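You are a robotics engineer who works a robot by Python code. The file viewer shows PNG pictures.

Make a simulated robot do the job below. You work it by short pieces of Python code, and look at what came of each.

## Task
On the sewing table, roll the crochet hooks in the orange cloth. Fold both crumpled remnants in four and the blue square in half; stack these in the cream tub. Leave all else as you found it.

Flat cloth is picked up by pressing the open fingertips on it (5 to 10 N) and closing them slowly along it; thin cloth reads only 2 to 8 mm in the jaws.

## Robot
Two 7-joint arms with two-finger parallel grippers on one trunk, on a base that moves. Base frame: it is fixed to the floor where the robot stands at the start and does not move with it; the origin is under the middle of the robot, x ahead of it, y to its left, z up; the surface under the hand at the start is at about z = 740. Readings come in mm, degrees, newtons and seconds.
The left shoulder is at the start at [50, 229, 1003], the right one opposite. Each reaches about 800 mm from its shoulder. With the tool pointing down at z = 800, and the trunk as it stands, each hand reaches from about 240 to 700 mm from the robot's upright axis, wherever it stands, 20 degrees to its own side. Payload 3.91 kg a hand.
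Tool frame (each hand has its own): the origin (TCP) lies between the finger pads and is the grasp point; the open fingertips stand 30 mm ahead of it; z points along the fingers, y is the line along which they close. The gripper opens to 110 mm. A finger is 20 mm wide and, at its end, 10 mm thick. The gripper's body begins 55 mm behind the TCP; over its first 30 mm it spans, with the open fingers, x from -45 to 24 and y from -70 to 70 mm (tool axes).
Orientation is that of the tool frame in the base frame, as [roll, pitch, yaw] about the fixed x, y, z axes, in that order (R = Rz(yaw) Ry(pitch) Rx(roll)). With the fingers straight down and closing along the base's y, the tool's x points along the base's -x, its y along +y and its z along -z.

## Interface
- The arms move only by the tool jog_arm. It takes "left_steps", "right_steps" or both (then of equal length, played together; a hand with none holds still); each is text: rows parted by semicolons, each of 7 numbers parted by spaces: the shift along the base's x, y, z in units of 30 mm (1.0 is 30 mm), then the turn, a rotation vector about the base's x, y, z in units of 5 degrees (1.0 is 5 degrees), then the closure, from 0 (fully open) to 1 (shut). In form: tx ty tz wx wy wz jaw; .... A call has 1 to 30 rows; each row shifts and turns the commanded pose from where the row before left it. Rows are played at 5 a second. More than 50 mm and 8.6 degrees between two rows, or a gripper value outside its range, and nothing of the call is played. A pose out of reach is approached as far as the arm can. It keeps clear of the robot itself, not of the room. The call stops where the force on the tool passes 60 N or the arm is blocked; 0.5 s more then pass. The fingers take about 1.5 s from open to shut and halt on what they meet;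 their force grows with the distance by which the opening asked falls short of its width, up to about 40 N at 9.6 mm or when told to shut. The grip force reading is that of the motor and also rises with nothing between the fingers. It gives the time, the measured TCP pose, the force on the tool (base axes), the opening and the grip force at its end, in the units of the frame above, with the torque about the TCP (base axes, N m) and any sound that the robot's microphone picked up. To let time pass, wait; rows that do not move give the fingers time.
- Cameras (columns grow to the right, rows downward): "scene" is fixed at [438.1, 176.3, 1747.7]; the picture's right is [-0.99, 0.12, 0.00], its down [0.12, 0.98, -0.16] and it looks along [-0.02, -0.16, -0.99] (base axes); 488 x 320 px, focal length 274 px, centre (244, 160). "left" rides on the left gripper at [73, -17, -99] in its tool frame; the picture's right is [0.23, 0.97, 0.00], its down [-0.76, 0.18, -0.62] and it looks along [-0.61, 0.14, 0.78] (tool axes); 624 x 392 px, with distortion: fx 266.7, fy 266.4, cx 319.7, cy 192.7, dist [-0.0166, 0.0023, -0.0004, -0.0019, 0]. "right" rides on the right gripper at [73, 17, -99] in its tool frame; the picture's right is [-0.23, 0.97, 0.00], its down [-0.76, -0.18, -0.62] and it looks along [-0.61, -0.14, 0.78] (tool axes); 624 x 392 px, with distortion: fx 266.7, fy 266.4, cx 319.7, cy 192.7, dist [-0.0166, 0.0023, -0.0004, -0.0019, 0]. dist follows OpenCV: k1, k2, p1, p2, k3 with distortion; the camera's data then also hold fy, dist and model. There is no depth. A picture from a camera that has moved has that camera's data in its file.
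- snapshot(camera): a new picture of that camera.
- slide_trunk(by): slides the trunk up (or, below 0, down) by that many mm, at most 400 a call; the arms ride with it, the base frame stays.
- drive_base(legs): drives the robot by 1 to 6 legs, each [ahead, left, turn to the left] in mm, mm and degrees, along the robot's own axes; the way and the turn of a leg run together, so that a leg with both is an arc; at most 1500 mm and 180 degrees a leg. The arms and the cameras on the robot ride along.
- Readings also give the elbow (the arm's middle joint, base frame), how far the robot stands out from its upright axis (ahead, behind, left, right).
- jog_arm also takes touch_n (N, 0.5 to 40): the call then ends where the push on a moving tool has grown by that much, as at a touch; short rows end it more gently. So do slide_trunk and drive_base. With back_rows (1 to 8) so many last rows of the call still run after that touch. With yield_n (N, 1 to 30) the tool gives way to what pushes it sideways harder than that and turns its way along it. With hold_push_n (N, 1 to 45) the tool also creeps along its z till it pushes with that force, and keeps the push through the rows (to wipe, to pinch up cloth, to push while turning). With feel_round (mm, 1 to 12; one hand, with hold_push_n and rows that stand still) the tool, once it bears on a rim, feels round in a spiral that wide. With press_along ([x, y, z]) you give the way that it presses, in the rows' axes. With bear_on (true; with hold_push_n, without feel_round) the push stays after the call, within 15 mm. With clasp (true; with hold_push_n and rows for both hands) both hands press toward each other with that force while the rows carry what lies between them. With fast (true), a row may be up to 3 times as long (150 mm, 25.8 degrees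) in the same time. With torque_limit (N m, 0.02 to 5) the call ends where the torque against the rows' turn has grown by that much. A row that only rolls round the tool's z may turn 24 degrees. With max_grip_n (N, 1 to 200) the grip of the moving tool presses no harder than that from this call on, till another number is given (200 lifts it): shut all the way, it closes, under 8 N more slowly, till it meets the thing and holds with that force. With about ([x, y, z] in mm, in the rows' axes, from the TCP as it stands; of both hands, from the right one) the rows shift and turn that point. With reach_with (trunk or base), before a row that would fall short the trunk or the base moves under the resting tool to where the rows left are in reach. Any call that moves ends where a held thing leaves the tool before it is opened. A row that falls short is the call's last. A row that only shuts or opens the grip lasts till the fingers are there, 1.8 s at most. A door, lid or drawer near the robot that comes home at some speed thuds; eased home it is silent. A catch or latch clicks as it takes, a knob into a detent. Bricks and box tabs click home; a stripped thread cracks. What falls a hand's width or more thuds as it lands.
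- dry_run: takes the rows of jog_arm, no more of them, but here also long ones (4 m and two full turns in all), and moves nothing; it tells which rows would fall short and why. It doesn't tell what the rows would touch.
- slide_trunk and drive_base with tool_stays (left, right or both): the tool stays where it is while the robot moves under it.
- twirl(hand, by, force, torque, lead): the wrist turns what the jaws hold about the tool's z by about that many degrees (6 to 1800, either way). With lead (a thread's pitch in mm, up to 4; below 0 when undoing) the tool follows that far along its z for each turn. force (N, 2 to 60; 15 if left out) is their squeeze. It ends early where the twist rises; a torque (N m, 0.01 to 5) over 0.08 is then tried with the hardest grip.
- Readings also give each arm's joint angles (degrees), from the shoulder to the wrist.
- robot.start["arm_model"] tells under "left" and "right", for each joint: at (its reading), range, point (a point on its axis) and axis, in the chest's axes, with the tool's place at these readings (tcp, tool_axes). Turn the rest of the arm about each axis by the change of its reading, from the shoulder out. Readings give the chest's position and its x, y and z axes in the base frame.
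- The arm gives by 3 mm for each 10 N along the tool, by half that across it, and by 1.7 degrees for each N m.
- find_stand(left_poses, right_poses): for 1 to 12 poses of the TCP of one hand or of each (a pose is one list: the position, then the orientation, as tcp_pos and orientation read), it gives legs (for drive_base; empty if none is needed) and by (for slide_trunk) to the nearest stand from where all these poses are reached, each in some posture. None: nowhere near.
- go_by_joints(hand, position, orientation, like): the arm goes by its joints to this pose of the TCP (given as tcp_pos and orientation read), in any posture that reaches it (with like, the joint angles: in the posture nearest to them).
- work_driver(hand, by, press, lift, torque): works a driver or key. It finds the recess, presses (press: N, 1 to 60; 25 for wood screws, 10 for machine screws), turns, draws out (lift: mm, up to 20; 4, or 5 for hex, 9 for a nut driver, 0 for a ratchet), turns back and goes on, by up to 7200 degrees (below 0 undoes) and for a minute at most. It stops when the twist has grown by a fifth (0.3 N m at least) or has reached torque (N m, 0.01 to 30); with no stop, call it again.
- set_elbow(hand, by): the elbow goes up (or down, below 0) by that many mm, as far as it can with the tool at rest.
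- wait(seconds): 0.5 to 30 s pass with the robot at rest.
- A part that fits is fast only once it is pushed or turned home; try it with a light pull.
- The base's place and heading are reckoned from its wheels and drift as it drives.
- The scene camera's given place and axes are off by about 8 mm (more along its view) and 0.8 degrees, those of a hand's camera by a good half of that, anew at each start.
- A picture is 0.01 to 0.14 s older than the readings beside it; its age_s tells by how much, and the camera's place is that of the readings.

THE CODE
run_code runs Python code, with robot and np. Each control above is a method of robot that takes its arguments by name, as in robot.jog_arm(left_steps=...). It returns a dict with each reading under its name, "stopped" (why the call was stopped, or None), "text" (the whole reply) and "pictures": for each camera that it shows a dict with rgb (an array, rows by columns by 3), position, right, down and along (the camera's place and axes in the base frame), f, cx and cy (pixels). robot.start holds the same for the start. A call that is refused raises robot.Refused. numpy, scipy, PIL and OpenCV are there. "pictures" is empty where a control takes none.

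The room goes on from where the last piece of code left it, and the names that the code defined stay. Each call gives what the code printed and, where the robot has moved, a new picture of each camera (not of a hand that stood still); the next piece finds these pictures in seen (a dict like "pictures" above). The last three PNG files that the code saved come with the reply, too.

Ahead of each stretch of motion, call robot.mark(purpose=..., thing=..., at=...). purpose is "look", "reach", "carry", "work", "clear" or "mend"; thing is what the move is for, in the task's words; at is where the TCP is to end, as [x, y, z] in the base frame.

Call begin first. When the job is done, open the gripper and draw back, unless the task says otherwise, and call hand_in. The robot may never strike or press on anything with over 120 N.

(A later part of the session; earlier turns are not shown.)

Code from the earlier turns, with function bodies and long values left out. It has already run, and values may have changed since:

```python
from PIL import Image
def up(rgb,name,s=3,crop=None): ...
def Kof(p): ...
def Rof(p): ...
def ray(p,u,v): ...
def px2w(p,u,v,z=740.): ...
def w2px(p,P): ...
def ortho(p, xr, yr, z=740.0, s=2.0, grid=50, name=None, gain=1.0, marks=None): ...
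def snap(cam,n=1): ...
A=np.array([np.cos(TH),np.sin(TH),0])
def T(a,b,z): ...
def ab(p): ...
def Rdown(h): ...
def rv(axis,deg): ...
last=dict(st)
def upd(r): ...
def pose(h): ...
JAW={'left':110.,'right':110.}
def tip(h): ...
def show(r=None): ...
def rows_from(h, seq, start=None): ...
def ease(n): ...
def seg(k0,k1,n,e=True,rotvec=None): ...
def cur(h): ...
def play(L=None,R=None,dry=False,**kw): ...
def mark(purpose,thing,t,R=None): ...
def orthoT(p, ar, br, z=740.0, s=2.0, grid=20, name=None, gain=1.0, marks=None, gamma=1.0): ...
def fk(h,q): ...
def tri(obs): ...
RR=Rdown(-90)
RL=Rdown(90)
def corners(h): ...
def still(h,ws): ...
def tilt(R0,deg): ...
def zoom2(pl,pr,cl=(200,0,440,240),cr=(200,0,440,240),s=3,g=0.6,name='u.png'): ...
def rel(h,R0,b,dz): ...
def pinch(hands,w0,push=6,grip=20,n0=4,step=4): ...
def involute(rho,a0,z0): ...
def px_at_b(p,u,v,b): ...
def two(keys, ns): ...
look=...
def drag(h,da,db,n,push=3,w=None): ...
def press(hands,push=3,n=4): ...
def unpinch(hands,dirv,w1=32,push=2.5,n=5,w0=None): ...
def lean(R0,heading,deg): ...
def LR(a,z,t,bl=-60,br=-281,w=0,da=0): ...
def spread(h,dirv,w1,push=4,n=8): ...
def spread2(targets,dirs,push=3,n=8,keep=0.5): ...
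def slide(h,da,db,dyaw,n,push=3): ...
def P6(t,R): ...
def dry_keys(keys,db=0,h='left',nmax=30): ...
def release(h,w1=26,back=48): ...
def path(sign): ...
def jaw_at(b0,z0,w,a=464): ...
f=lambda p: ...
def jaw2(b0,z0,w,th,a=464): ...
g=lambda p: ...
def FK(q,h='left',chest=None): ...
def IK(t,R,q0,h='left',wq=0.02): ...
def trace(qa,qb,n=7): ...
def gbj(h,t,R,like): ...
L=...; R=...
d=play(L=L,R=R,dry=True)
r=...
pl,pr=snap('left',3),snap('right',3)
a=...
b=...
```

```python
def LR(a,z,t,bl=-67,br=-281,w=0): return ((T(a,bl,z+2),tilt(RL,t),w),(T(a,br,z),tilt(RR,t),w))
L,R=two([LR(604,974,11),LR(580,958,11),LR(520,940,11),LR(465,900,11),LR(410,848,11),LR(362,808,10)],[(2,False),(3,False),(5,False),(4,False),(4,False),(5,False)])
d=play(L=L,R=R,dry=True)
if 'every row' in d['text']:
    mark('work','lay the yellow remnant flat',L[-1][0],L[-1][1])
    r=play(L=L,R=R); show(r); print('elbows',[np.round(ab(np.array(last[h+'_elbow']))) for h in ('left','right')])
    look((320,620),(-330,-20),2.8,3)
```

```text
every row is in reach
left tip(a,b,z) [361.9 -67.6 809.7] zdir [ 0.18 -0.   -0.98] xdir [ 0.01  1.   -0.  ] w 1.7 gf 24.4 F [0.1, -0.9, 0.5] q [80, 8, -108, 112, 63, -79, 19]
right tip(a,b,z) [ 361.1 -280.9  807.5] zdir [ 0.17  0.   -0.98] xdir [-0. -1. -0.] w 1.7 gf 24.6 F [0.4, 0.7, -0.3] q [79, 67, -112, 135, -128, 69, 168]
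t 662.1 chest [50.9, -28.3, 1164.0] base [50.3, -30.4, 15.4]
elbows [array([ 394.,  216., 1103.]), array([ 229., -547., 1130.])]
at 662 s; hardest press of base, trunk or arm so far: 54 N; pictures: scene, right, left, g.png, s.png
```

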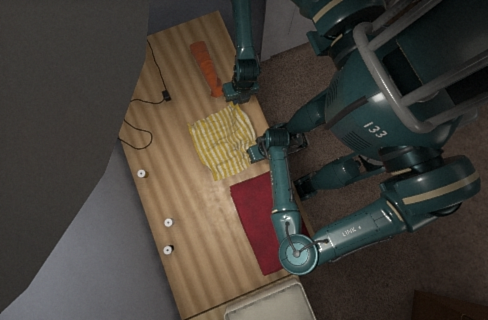

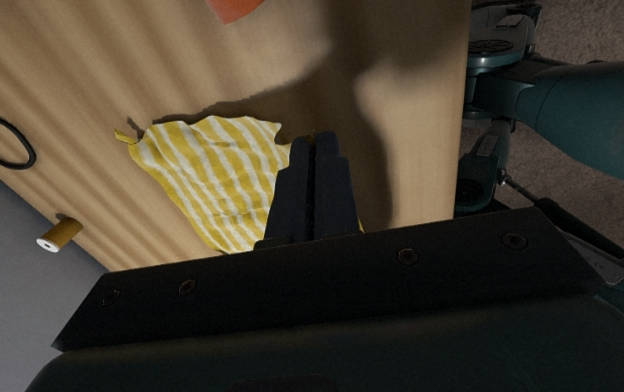

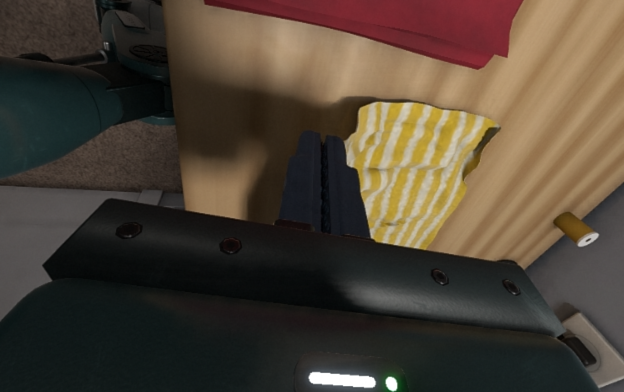

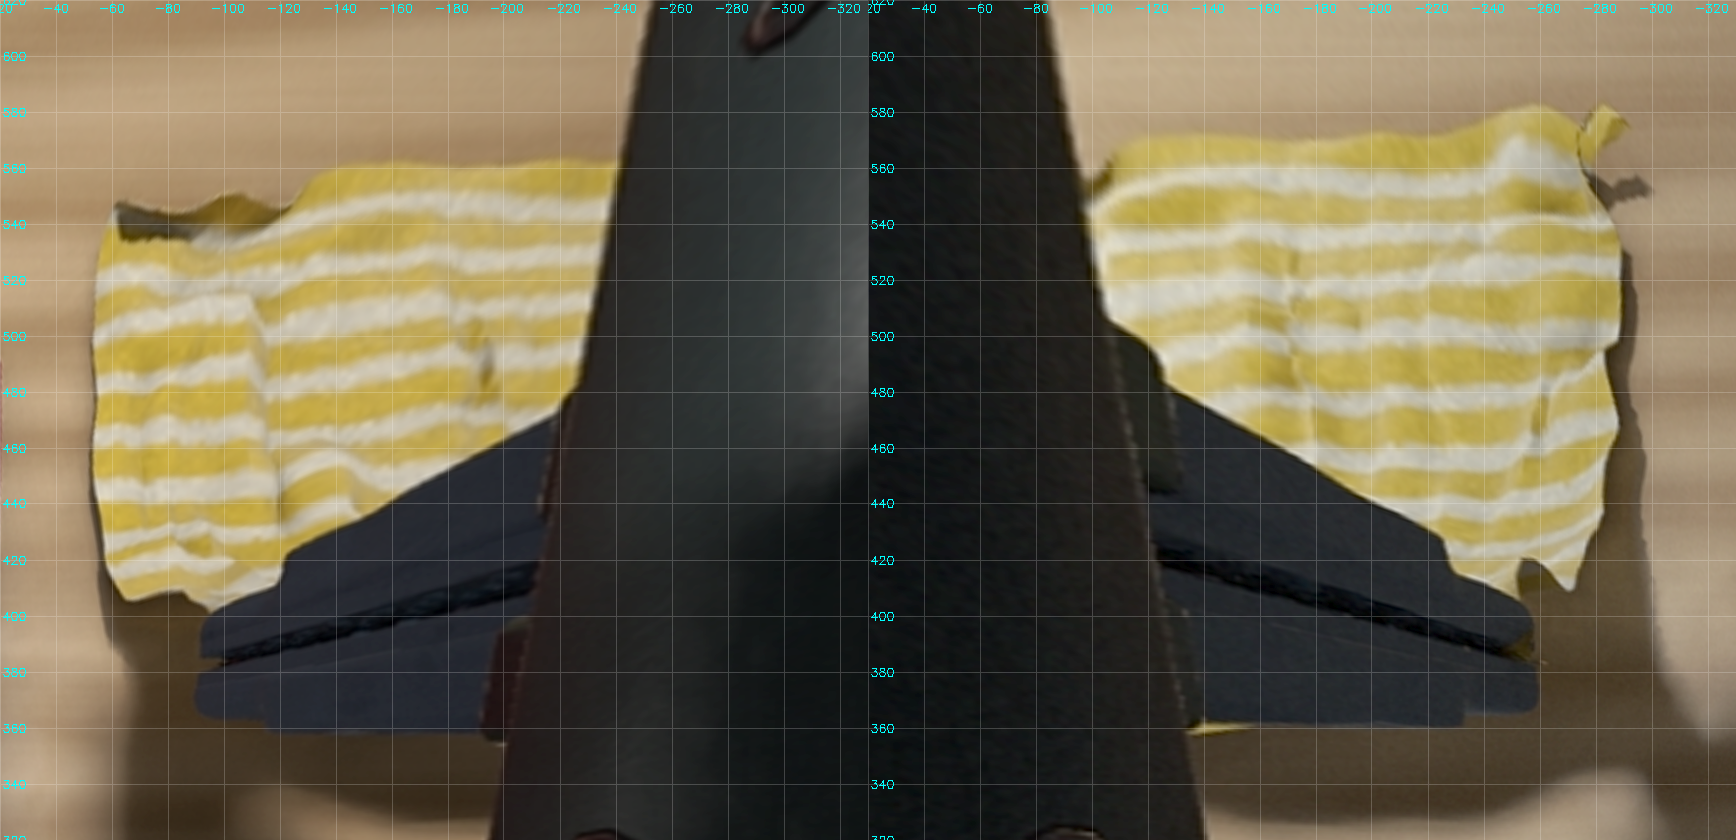

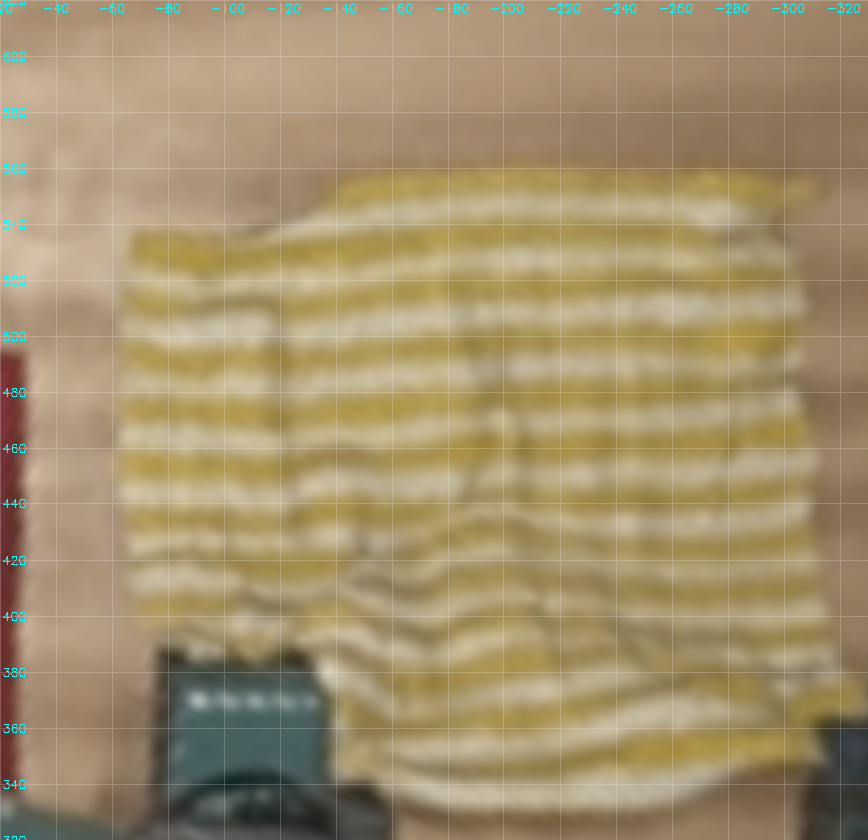

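```python
L,R=two([LR(402,816,8),LR(452,812,5),LR(492,790,2),LR(512,762,0,bl=-66,br=-280),LR(516,747,0,bl=-66,br=-280)],[(3,False),(4,False),(4,False),(3,False),(2,False)])
d=play(L=L,R=R,dry=True)
if 'every row' in d['text']:
    mark('work','fold the yellow remnant in half',T(536,-66,740),RL)
    r=play(L=L,R=R); show(r)
    look((400,620),(-330,-20),2.8,3)
    Image.fromarray(np.hstack([(255*(pl['rgb'][60:240,200:480]/255.)**0.6).astype(np.uint8),(255*(pr['rgb'][60:240,160:440]/255.)**0.6).astype(np.uint8)])).resize((1960,630),Image.LANCZOS).save('w1.png')
```

```text
every row is in reach
left tip(a,b,z) [515.3 -65.4 748.3] zdir [ 0.  0. -1.] xdir [-0.  1.  0.] w 1.7 gf 24.2 F [-0.1, -0.6, 0.0] q [73, 3, -103, 66, 79, -71, -23]
right tip(a,b,z) [ 516.5 -279.5  747.8] zdir [ 0.   -0.01 -1.  ] xdir [ 0.   -1.    0.01] w 1.7 gf 25.0 F [0.5, 0.5, -0.7] q [76, 43, -106, 88, -100, 64, 139]
t 665.8 chest [50.7, -28.3, 1164.2] base [50.3, -30.4, 15.4]
at 666 s; hardest press of base, trunk or arm so far: 54 N; pictures: scene, right, left, g.png, s.png, w1.png
```

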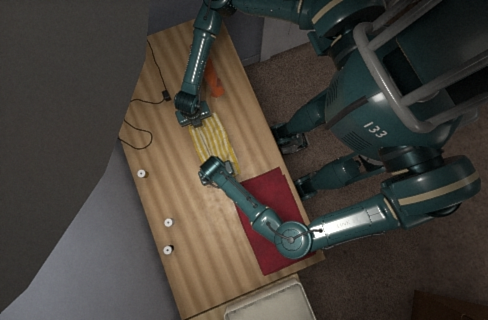

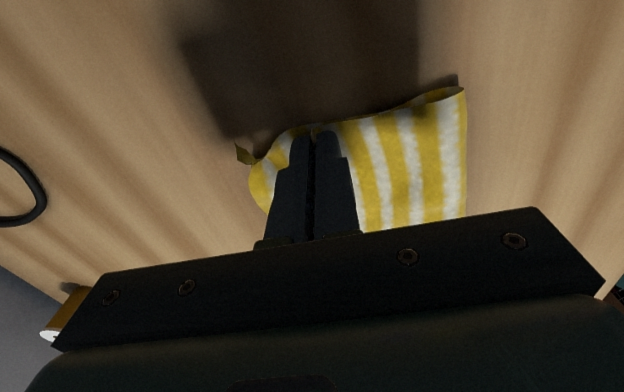

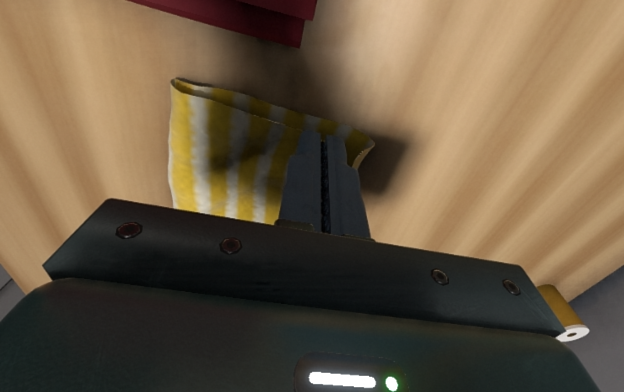

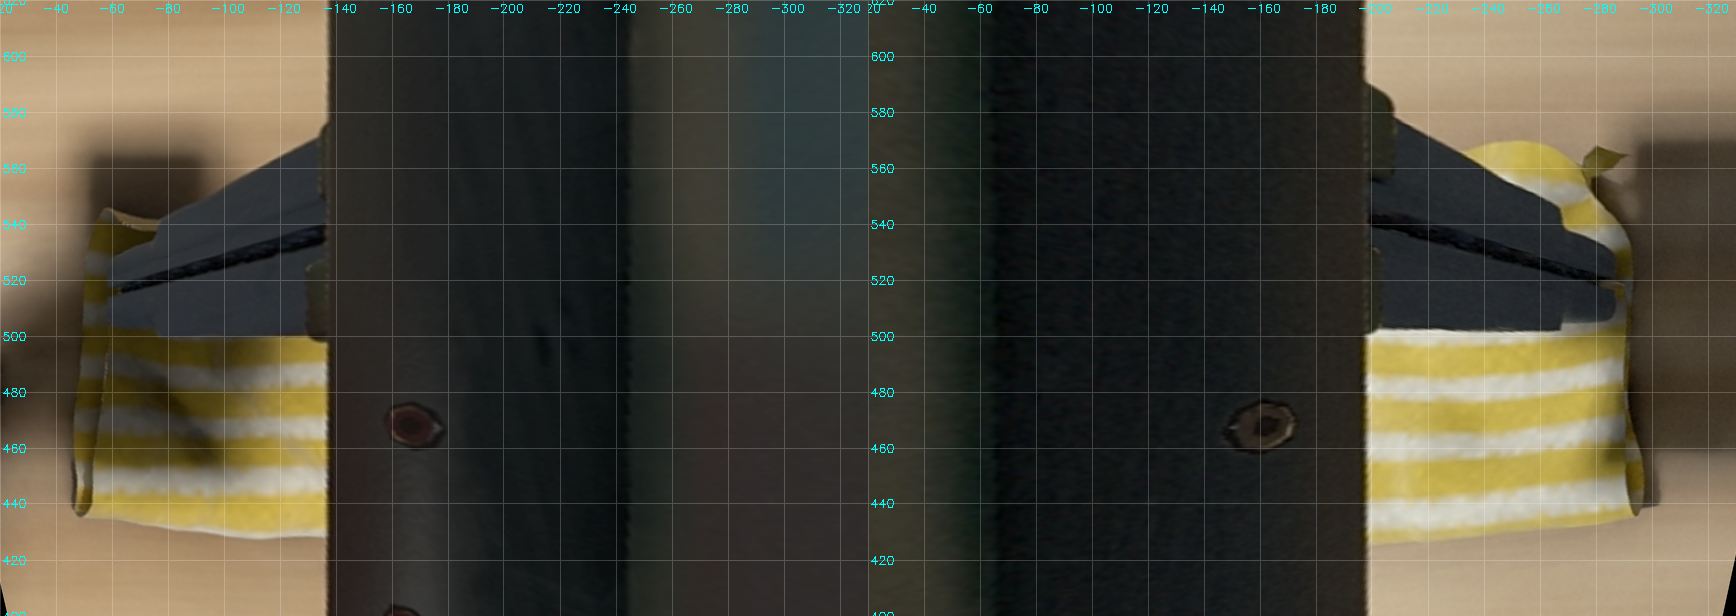

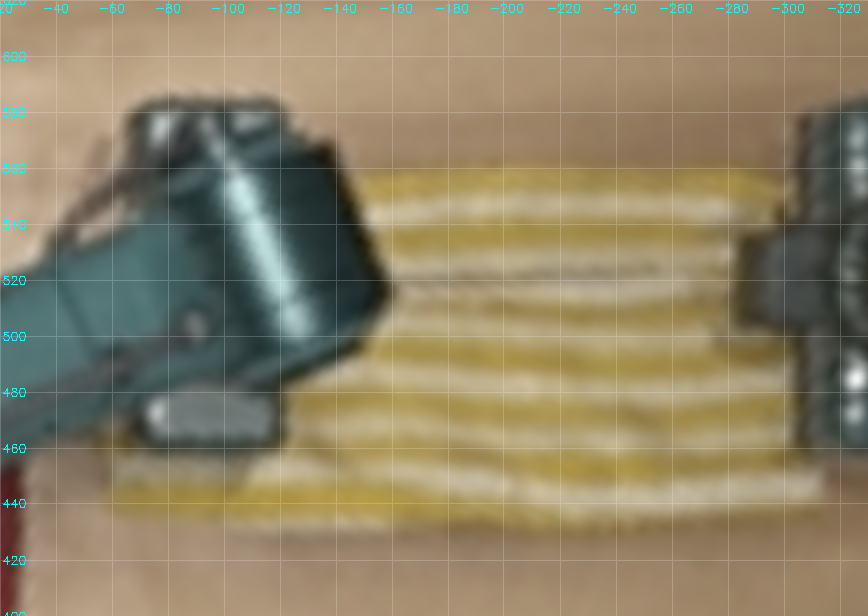

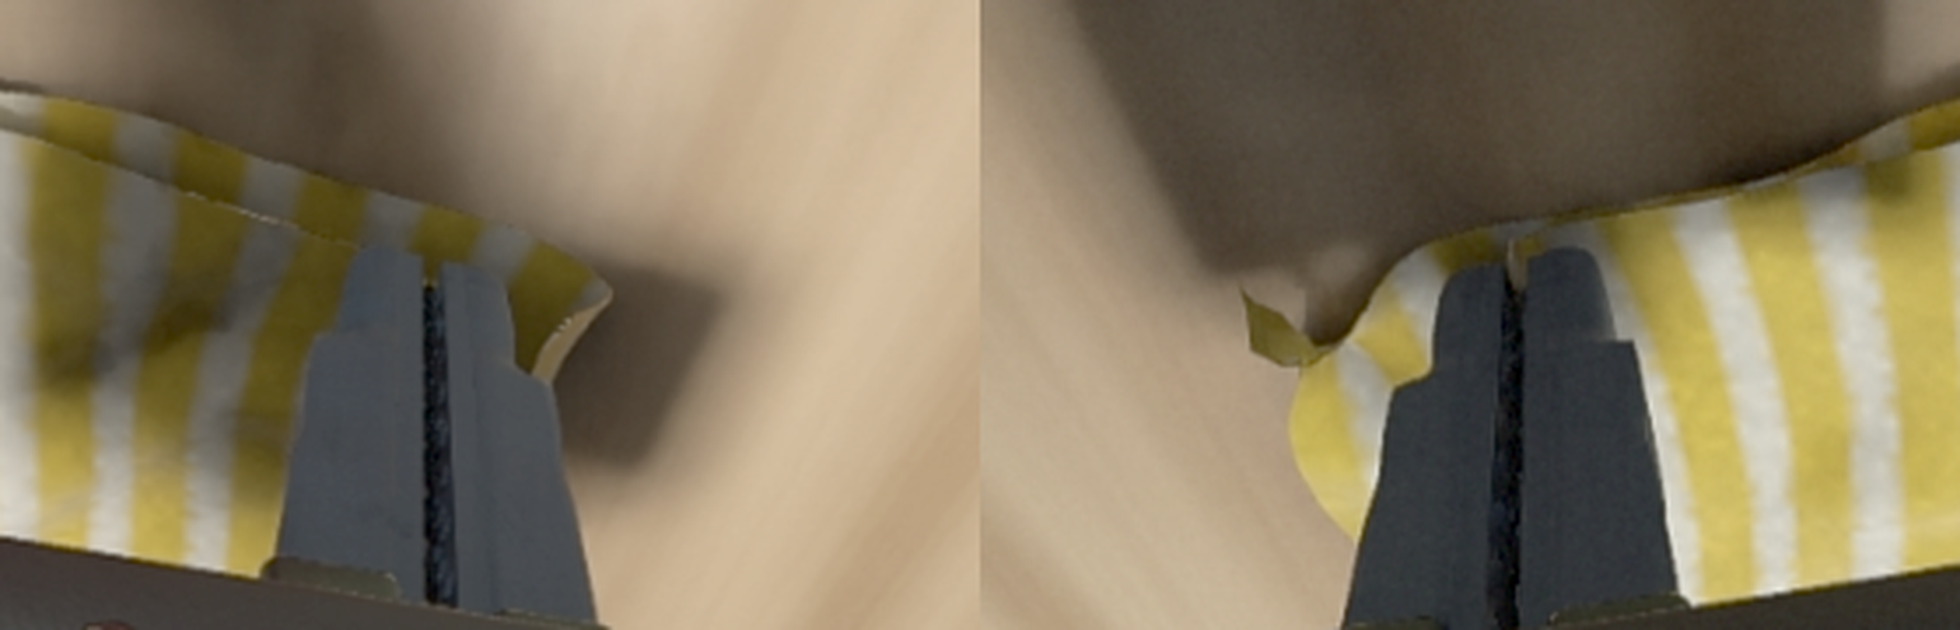

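```python
L,R=two([((T(526,-63,745),RL,0),(T(532,-280,748),RR,0)),((T(541,-62.5,743),RL,0),(T(548,-280,744),RR,0))],[(2,False),(4,False)])
r=play(L=L,R=R); r=press(['left','right'],3.5,4); show(r)
look((400,620),(-330,-20),2.8,3)
Image.fromarray(np.hstack([(255*(pl['rgb'][60:240,160:440]/255.)**0.6).astype(np.uint8),(255*(pr['rgb'][60:240,200:480]/255.)**0.6).astype(np.uint8)])).resize((1960,630),Image.LANCZOS).save('w1.png')
```

```text
left tip(a,b,z) [542.1 -62.3 739.5] zdir [-0.  0. -1.] xdir [-0.  1.  0.] w 1.7 gf 24.7 F [0.4, -0.4, 2.0] q [72, 0, -102, 56, 80, -71, -30]
right tip(a,b,z) [ 548.  -280.1  738. ] zdir [-0. -0. -1.] xdir [ 0. -1.  0.] w 1.7 gf 24.1 F [0.0, 0.4, 0.2] q [75, 39, -105, 78, -97, 64, 132]
t 668.5 chest [50.6, -28.3, 1164.3] base [50.3, -30.4, 15.4]
at 669 s; hardest press of base, trunk or arm so far: 54 N; pictures: scene, right, left, g.png, s.png, w1.png
```

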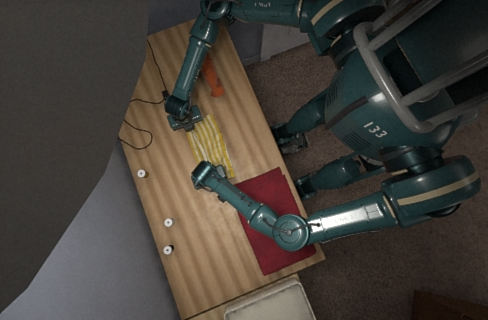

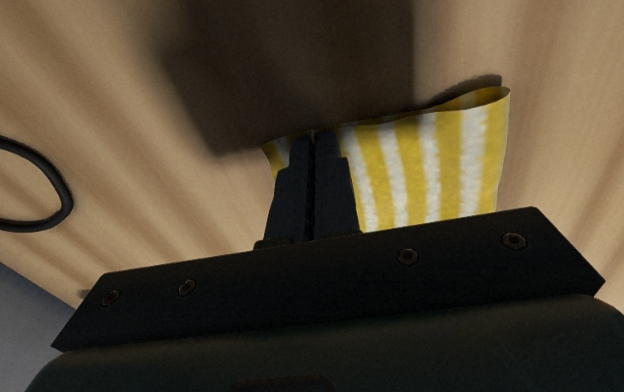

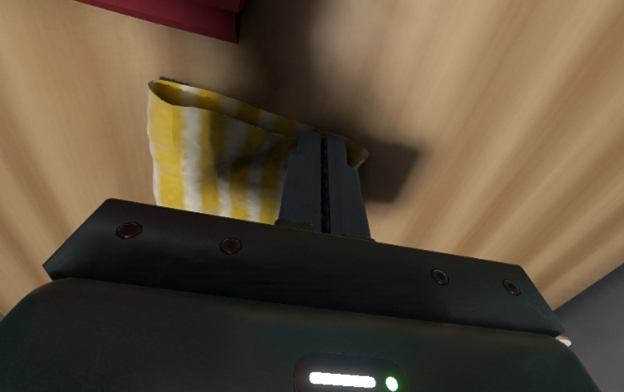

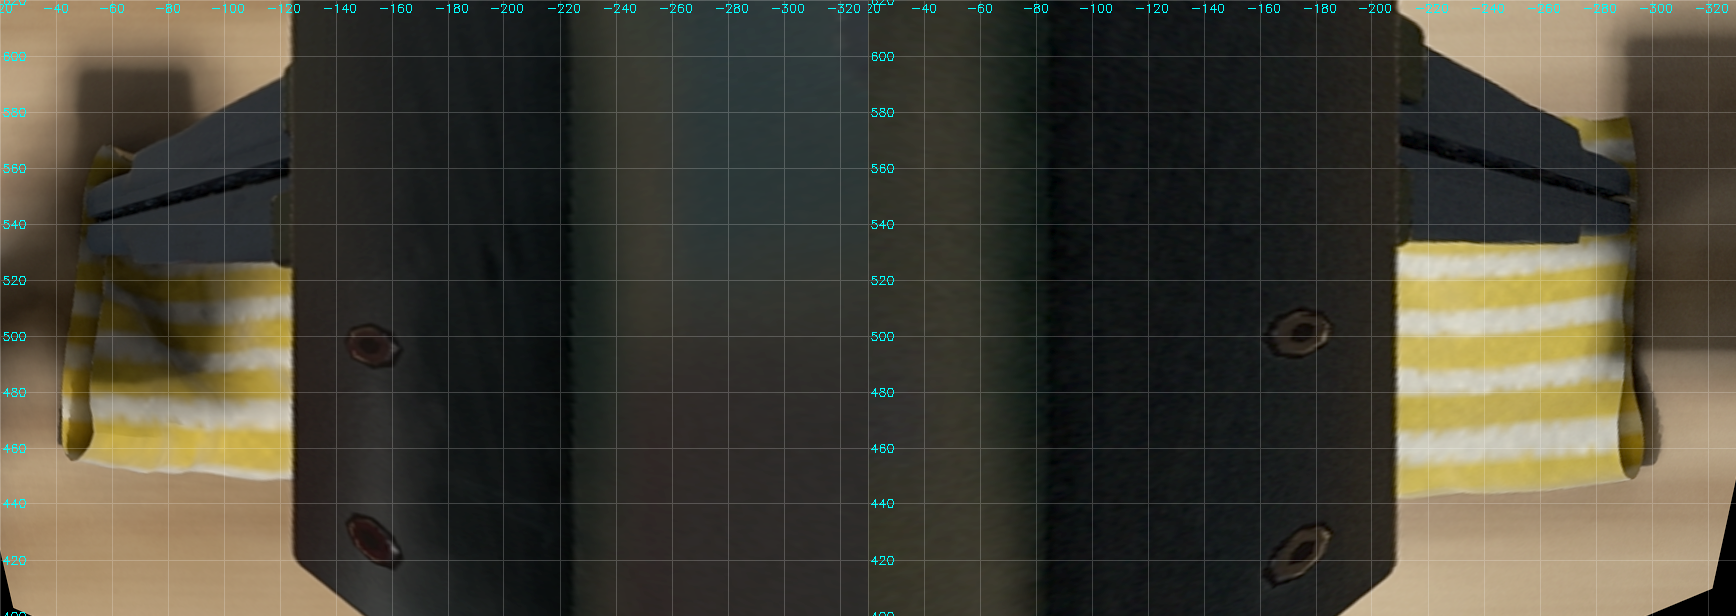

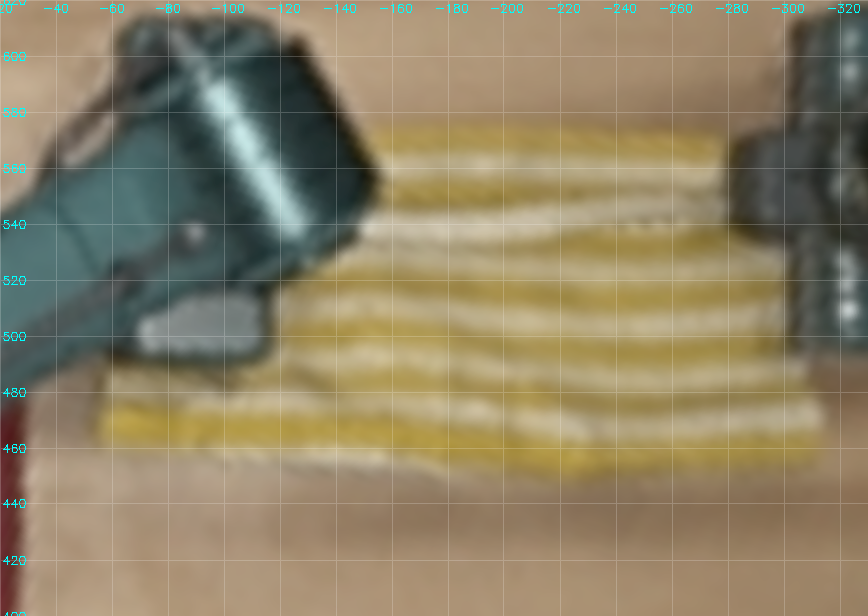

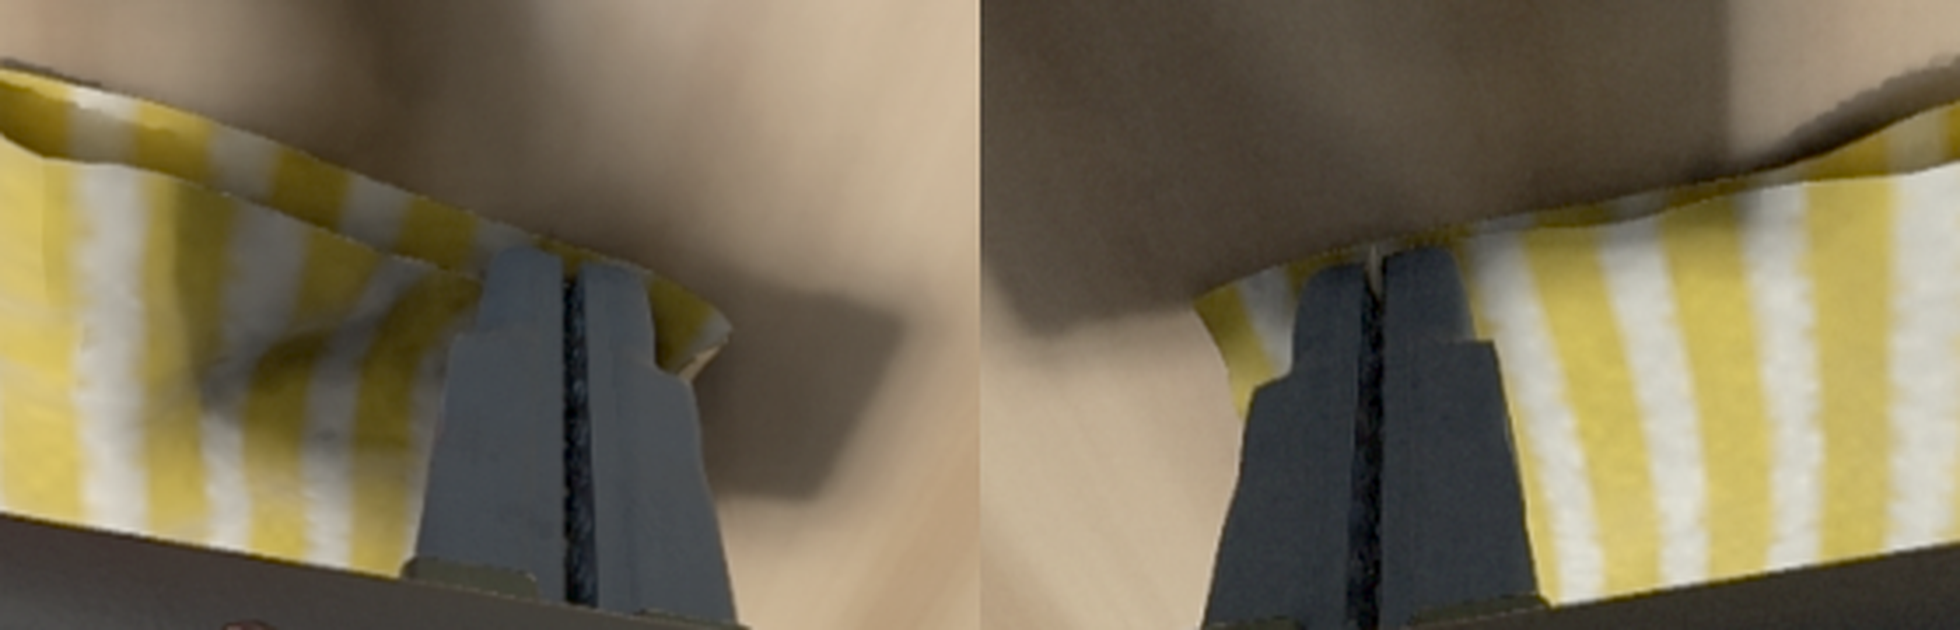

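```python
mark('work','smooth the corners of the yellow remnant',T(558,-62,739),RL)
r=press(['left','right'],3.5,3)
JAW['left']=JAW['right']=2.0
ws={'left':[12,16,20,24,28,32,35],'right':[12,14,16,18,20,22,24]}
a={}
for h in ws:
    prev=2.0; rows=[]
    for w in ws[h]:
        d=A*(w-prev)/2/30; prev=w; rows.append('%.4f %.4f 0 0 0 0 %.4f'%(d[0],d[1],1-w/110))
    a[h+'_steps']='; '.join(rows); JAW[h]=ws[h][-1]
r=upd(robot.jog_arm(**a,hold_push_n=3.5)); show(r)
look((420,620),(-330,-20),2.8,3)
Image.fromarray(np.hstack([(255*(pl['rgb'][80:240,220:420]/255.)**0.5).astype(np.uint8),(255*(pr['rgb'][80:240,220:420]/255.)**0.5).astype(np.uint8)])).resize((1900,760),Image.LANCZOS).save('w1.png')
```

```text
left tip(a,b,z) [557.  -63.  738.9] zdir [-0.01  0.   -1.  ] xdir [-0.  1.  0.] w 32.8 gf 0.7 F [-0.6, -0.3, 4.2] q [71, -3, -100, 49, 82, -71, -35]
right tip(a,b,z) [ 559.2 -280.1  737.4] zdir [-0.01  0.   -1.  ] xdir [ 0. -1. -0.] w 21.8 gf 0.6 F [-0.4, -0.3, 4.5] q [74, 37, -104, 74, -96, 64, 130]
t 671.6 chest [49.9, -28.1, 1163.9] base [50.3, -30.4, 15.4]
at 672 s; hardest press of base, trunk or arm so far: 54 N; pictures: scene, right, left, g.png, s.png, w1.png
```

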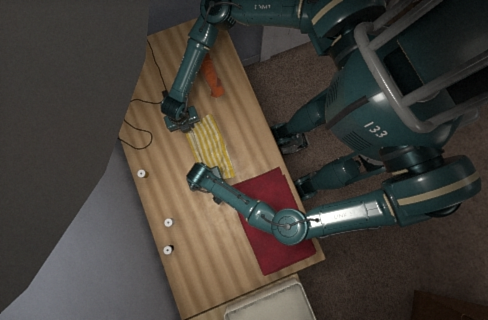

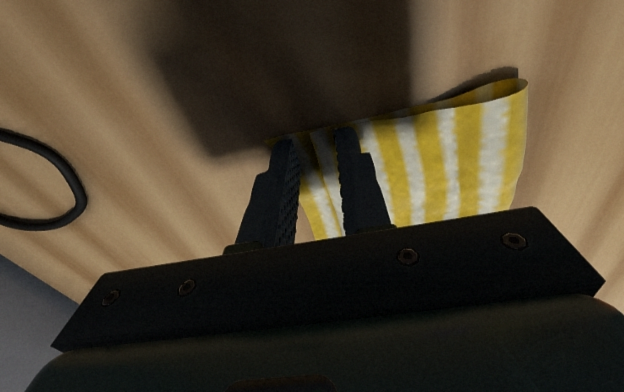

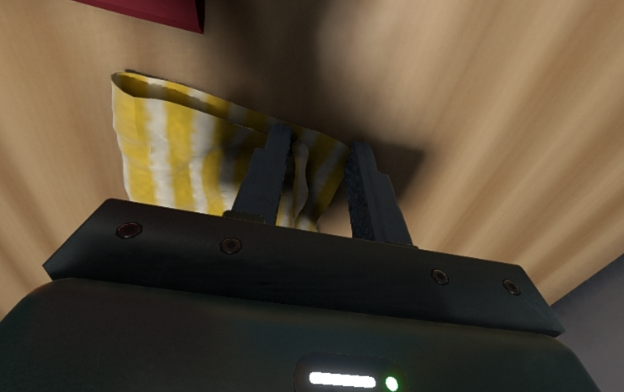

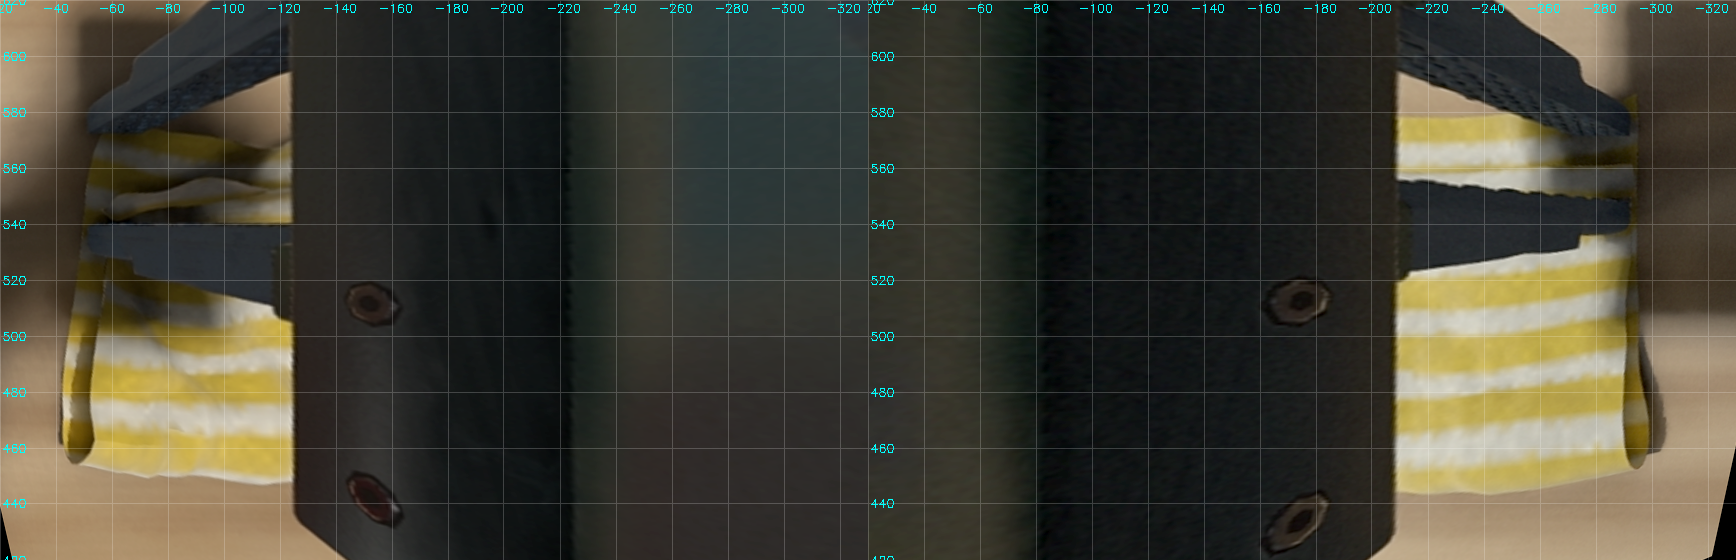

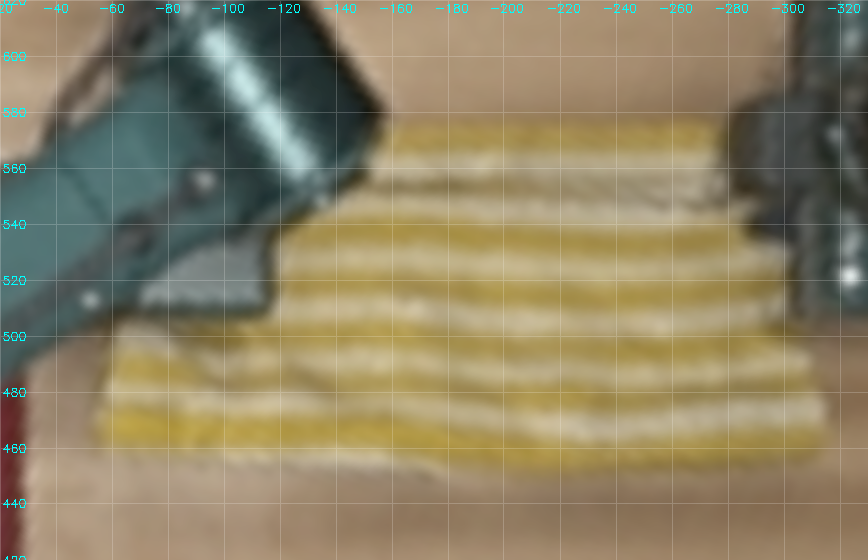

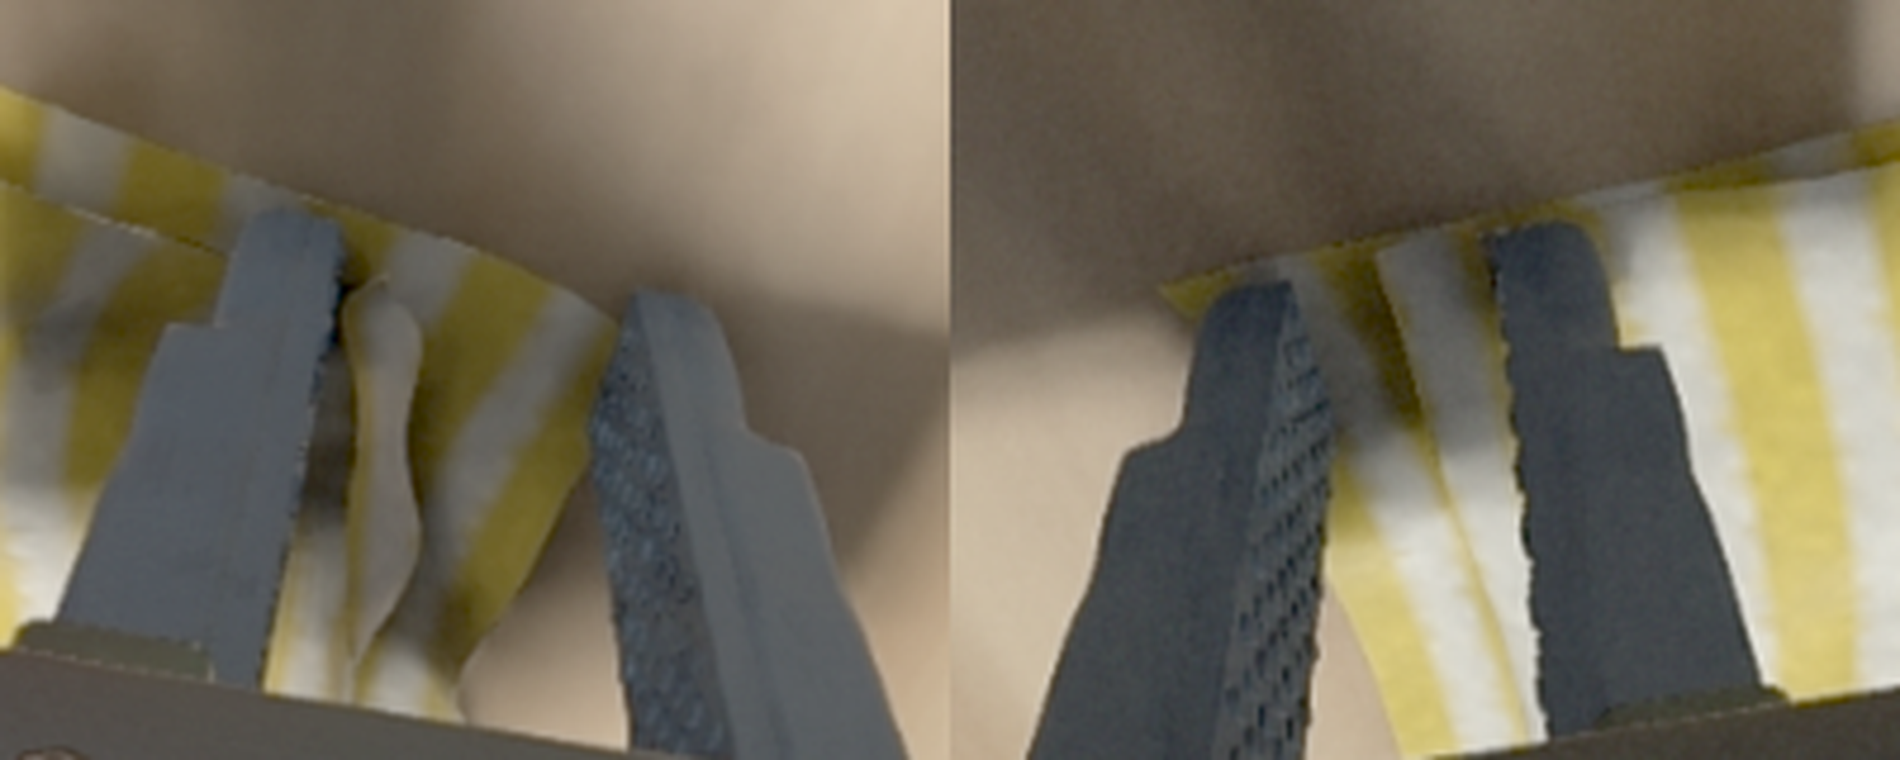

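```python
mark('work','draw the top layer of the yellow remnant even',T(565,-63,739),RL)
ws={'left':[35,35,32,29,26,23,20,18],'right':[27,30,27,24,21,18,15,12.5]}
a={}
for h in ws:
    prev=JAW[h]; rows=[]
    for w in ws[h]:
        d=A*abs(w-prev)/2/30; prev=w; rows.append('%.4f %.4f 0 0 0 0 %.4f'%(d[0],d[1],1-w/110))
    a[h+'_steps']='; '.join(rows); JAW[h]=ws[h][-1]
r=upd(robot.jog_arm(**a,hold_push_n=3.5)); show(r)
look((420,620),(-330,-20),2.8,3)
Image.fromarray(np.hstack([(255*(pl['rgb'][80:240,220:420]/255.)**0.5).astype(np.uint8),(255*(pr['rgb'][80:240,220:420]/255.)**0.5).astype(np.uint8)])).resize((1900,760),Image.LANCZOS).save('w1.png')
```

```text
left tip(a,b,z) [565.1 -62.5 739.1] zdir [-0.01  0.   -1.  ] xdir [0. 1. 0.] w 16.8 gf 0.3 F [-0.4, -0.8, 2.4] q [71, -4, -100, 46, 82, -71, -38]
right tip(a,b,z) [ 570.1 -280.3  737.5] zdir [-0.01  0.01 -1.  ] xdir [ 0.   -1.   -0.01] w 12.2 gf 0.6 F [-1.0, 0.2, 3.3] q [74, 35, -103, 70, -95, 65, 127]
t 673.8 chest [50.1, -28.1, 1163.9] base [50.3, -30.4, 15.4]
at 674 s; hardest press of base, trunk or arm so far: 54 N; pictures: scene, right, left, g.png, s.png, w1.png
```

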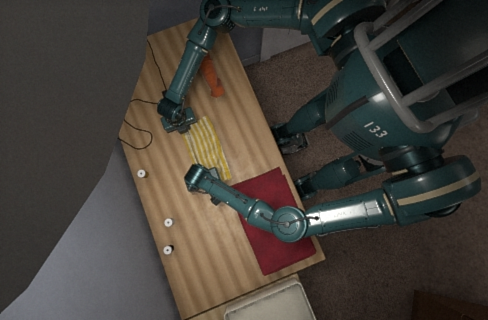

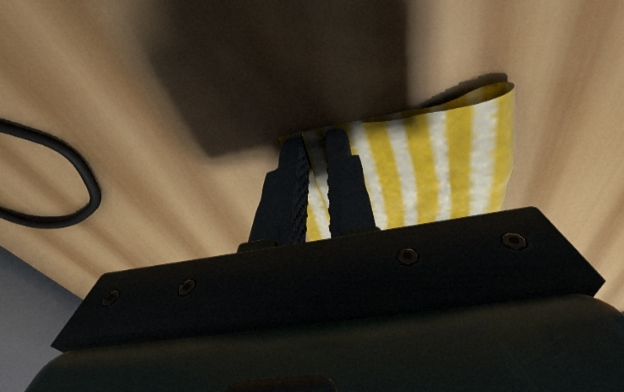

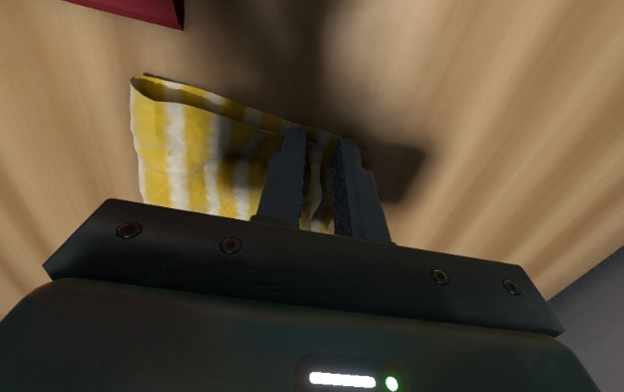

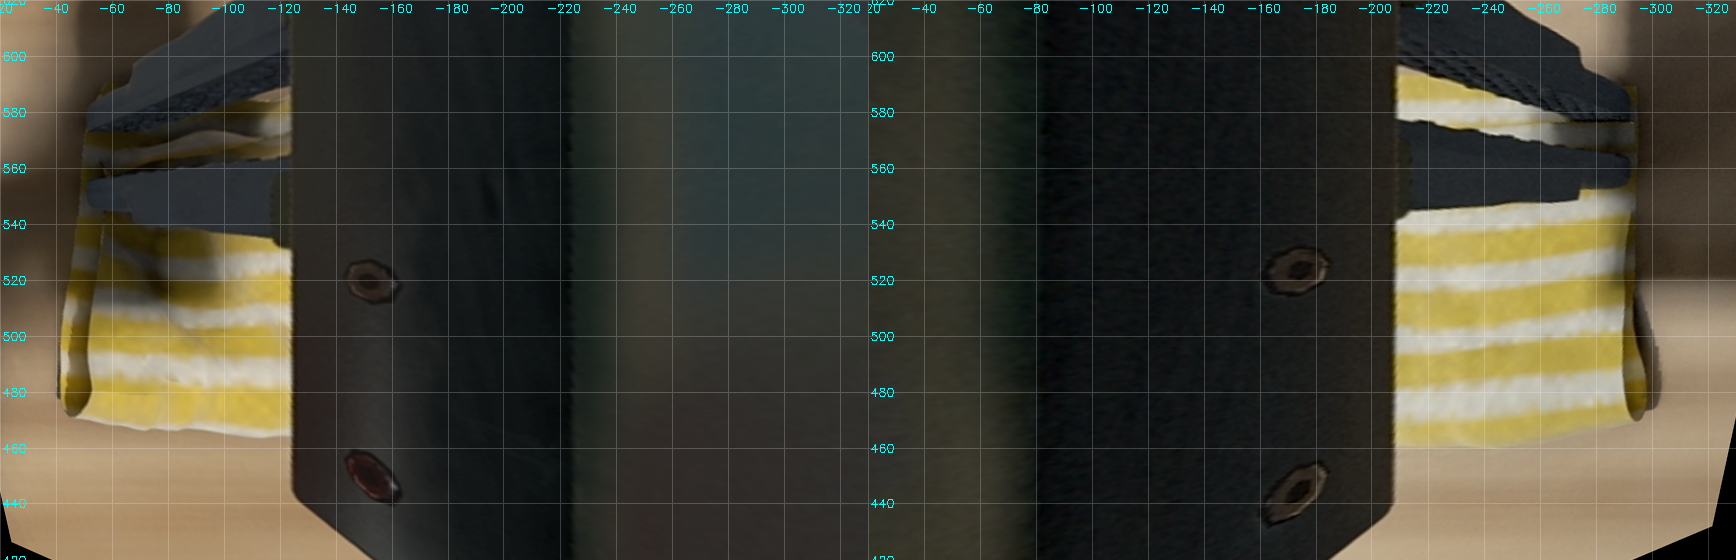

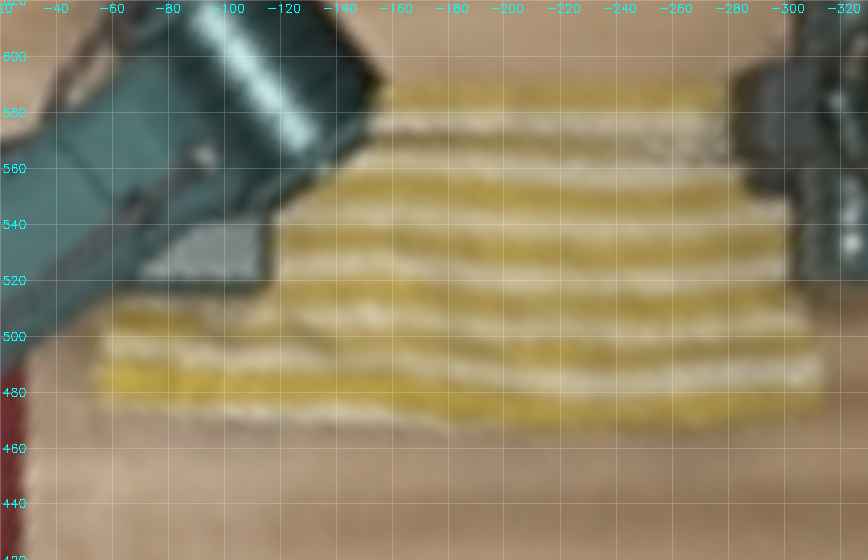

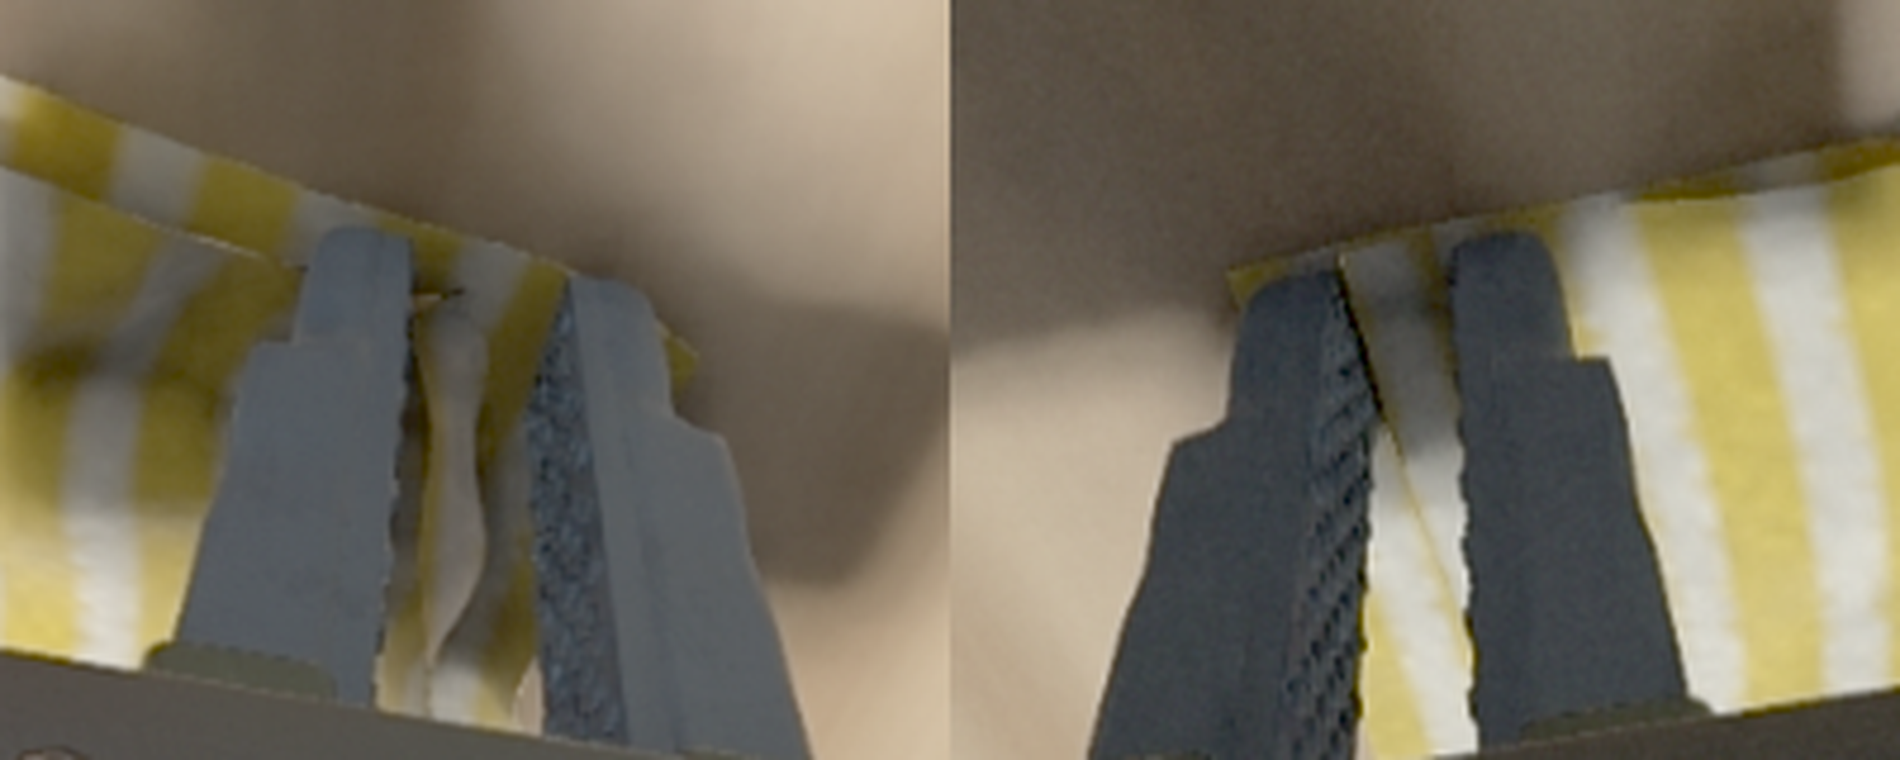

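```python
mark('work','smooth the top left corner of the yellow remnant',T(563,-75,739),RL)
rows=[(T(565,-63,746),RL,18),(T(562,-66,754),RL,12),(T(553,-73,756),RL,0),(T(549,-76,752),RL,0),(T(549,-76,746),RL,0),(T(549,-76,742),RL,0)]
r=play(L=rows); r=press(['left'],4,4)
prev=0; rr=[]
for w in [12,16,20,24,28,32]:
    d=A*(w-prev)/2/30; prev=w; rr.append('%.4f %.4f 0 0 0 0 %.4f'%(d[0],d[1],1-w/110))
r=upd(robot.jog_arm(left_steps='; '.join(rr),hold_push_n=4)); JAW['left']=32; show(r)
pl=snap('left',4)
orthoT(pl,(450,620),(-140,-20),z=741,s=6,gamma=0.6,name='g.png');
```

```text
left tip(a,b,z) [565.1 -76.3 739.4] zdir [ 0. -0. -1.] xdir [0. 1. 0.] w 32.5 gf 0.0 F [0.1, -1.0, 2.1] q [70, -6, -99, 44, 80, -71, -37]
right tip(a,b,z) [ 570.3 -280.3  737.5] zdir [-0.01  0.01 -1.  ] xdir [ 0.   -1.   -0.01] w 12.2 gf 0.3 F [-0.6, 0.4, 3.0] q [74, 35, -103, 70, -95, 65, 127]
t 678.2 chest [50.2, -28.1, 1164.0] base [50.3, -30.4, 15.4]
at 678 s; hardest press of base, trunk or arm so far: 54 N; pictures: scene, left, g.png
```

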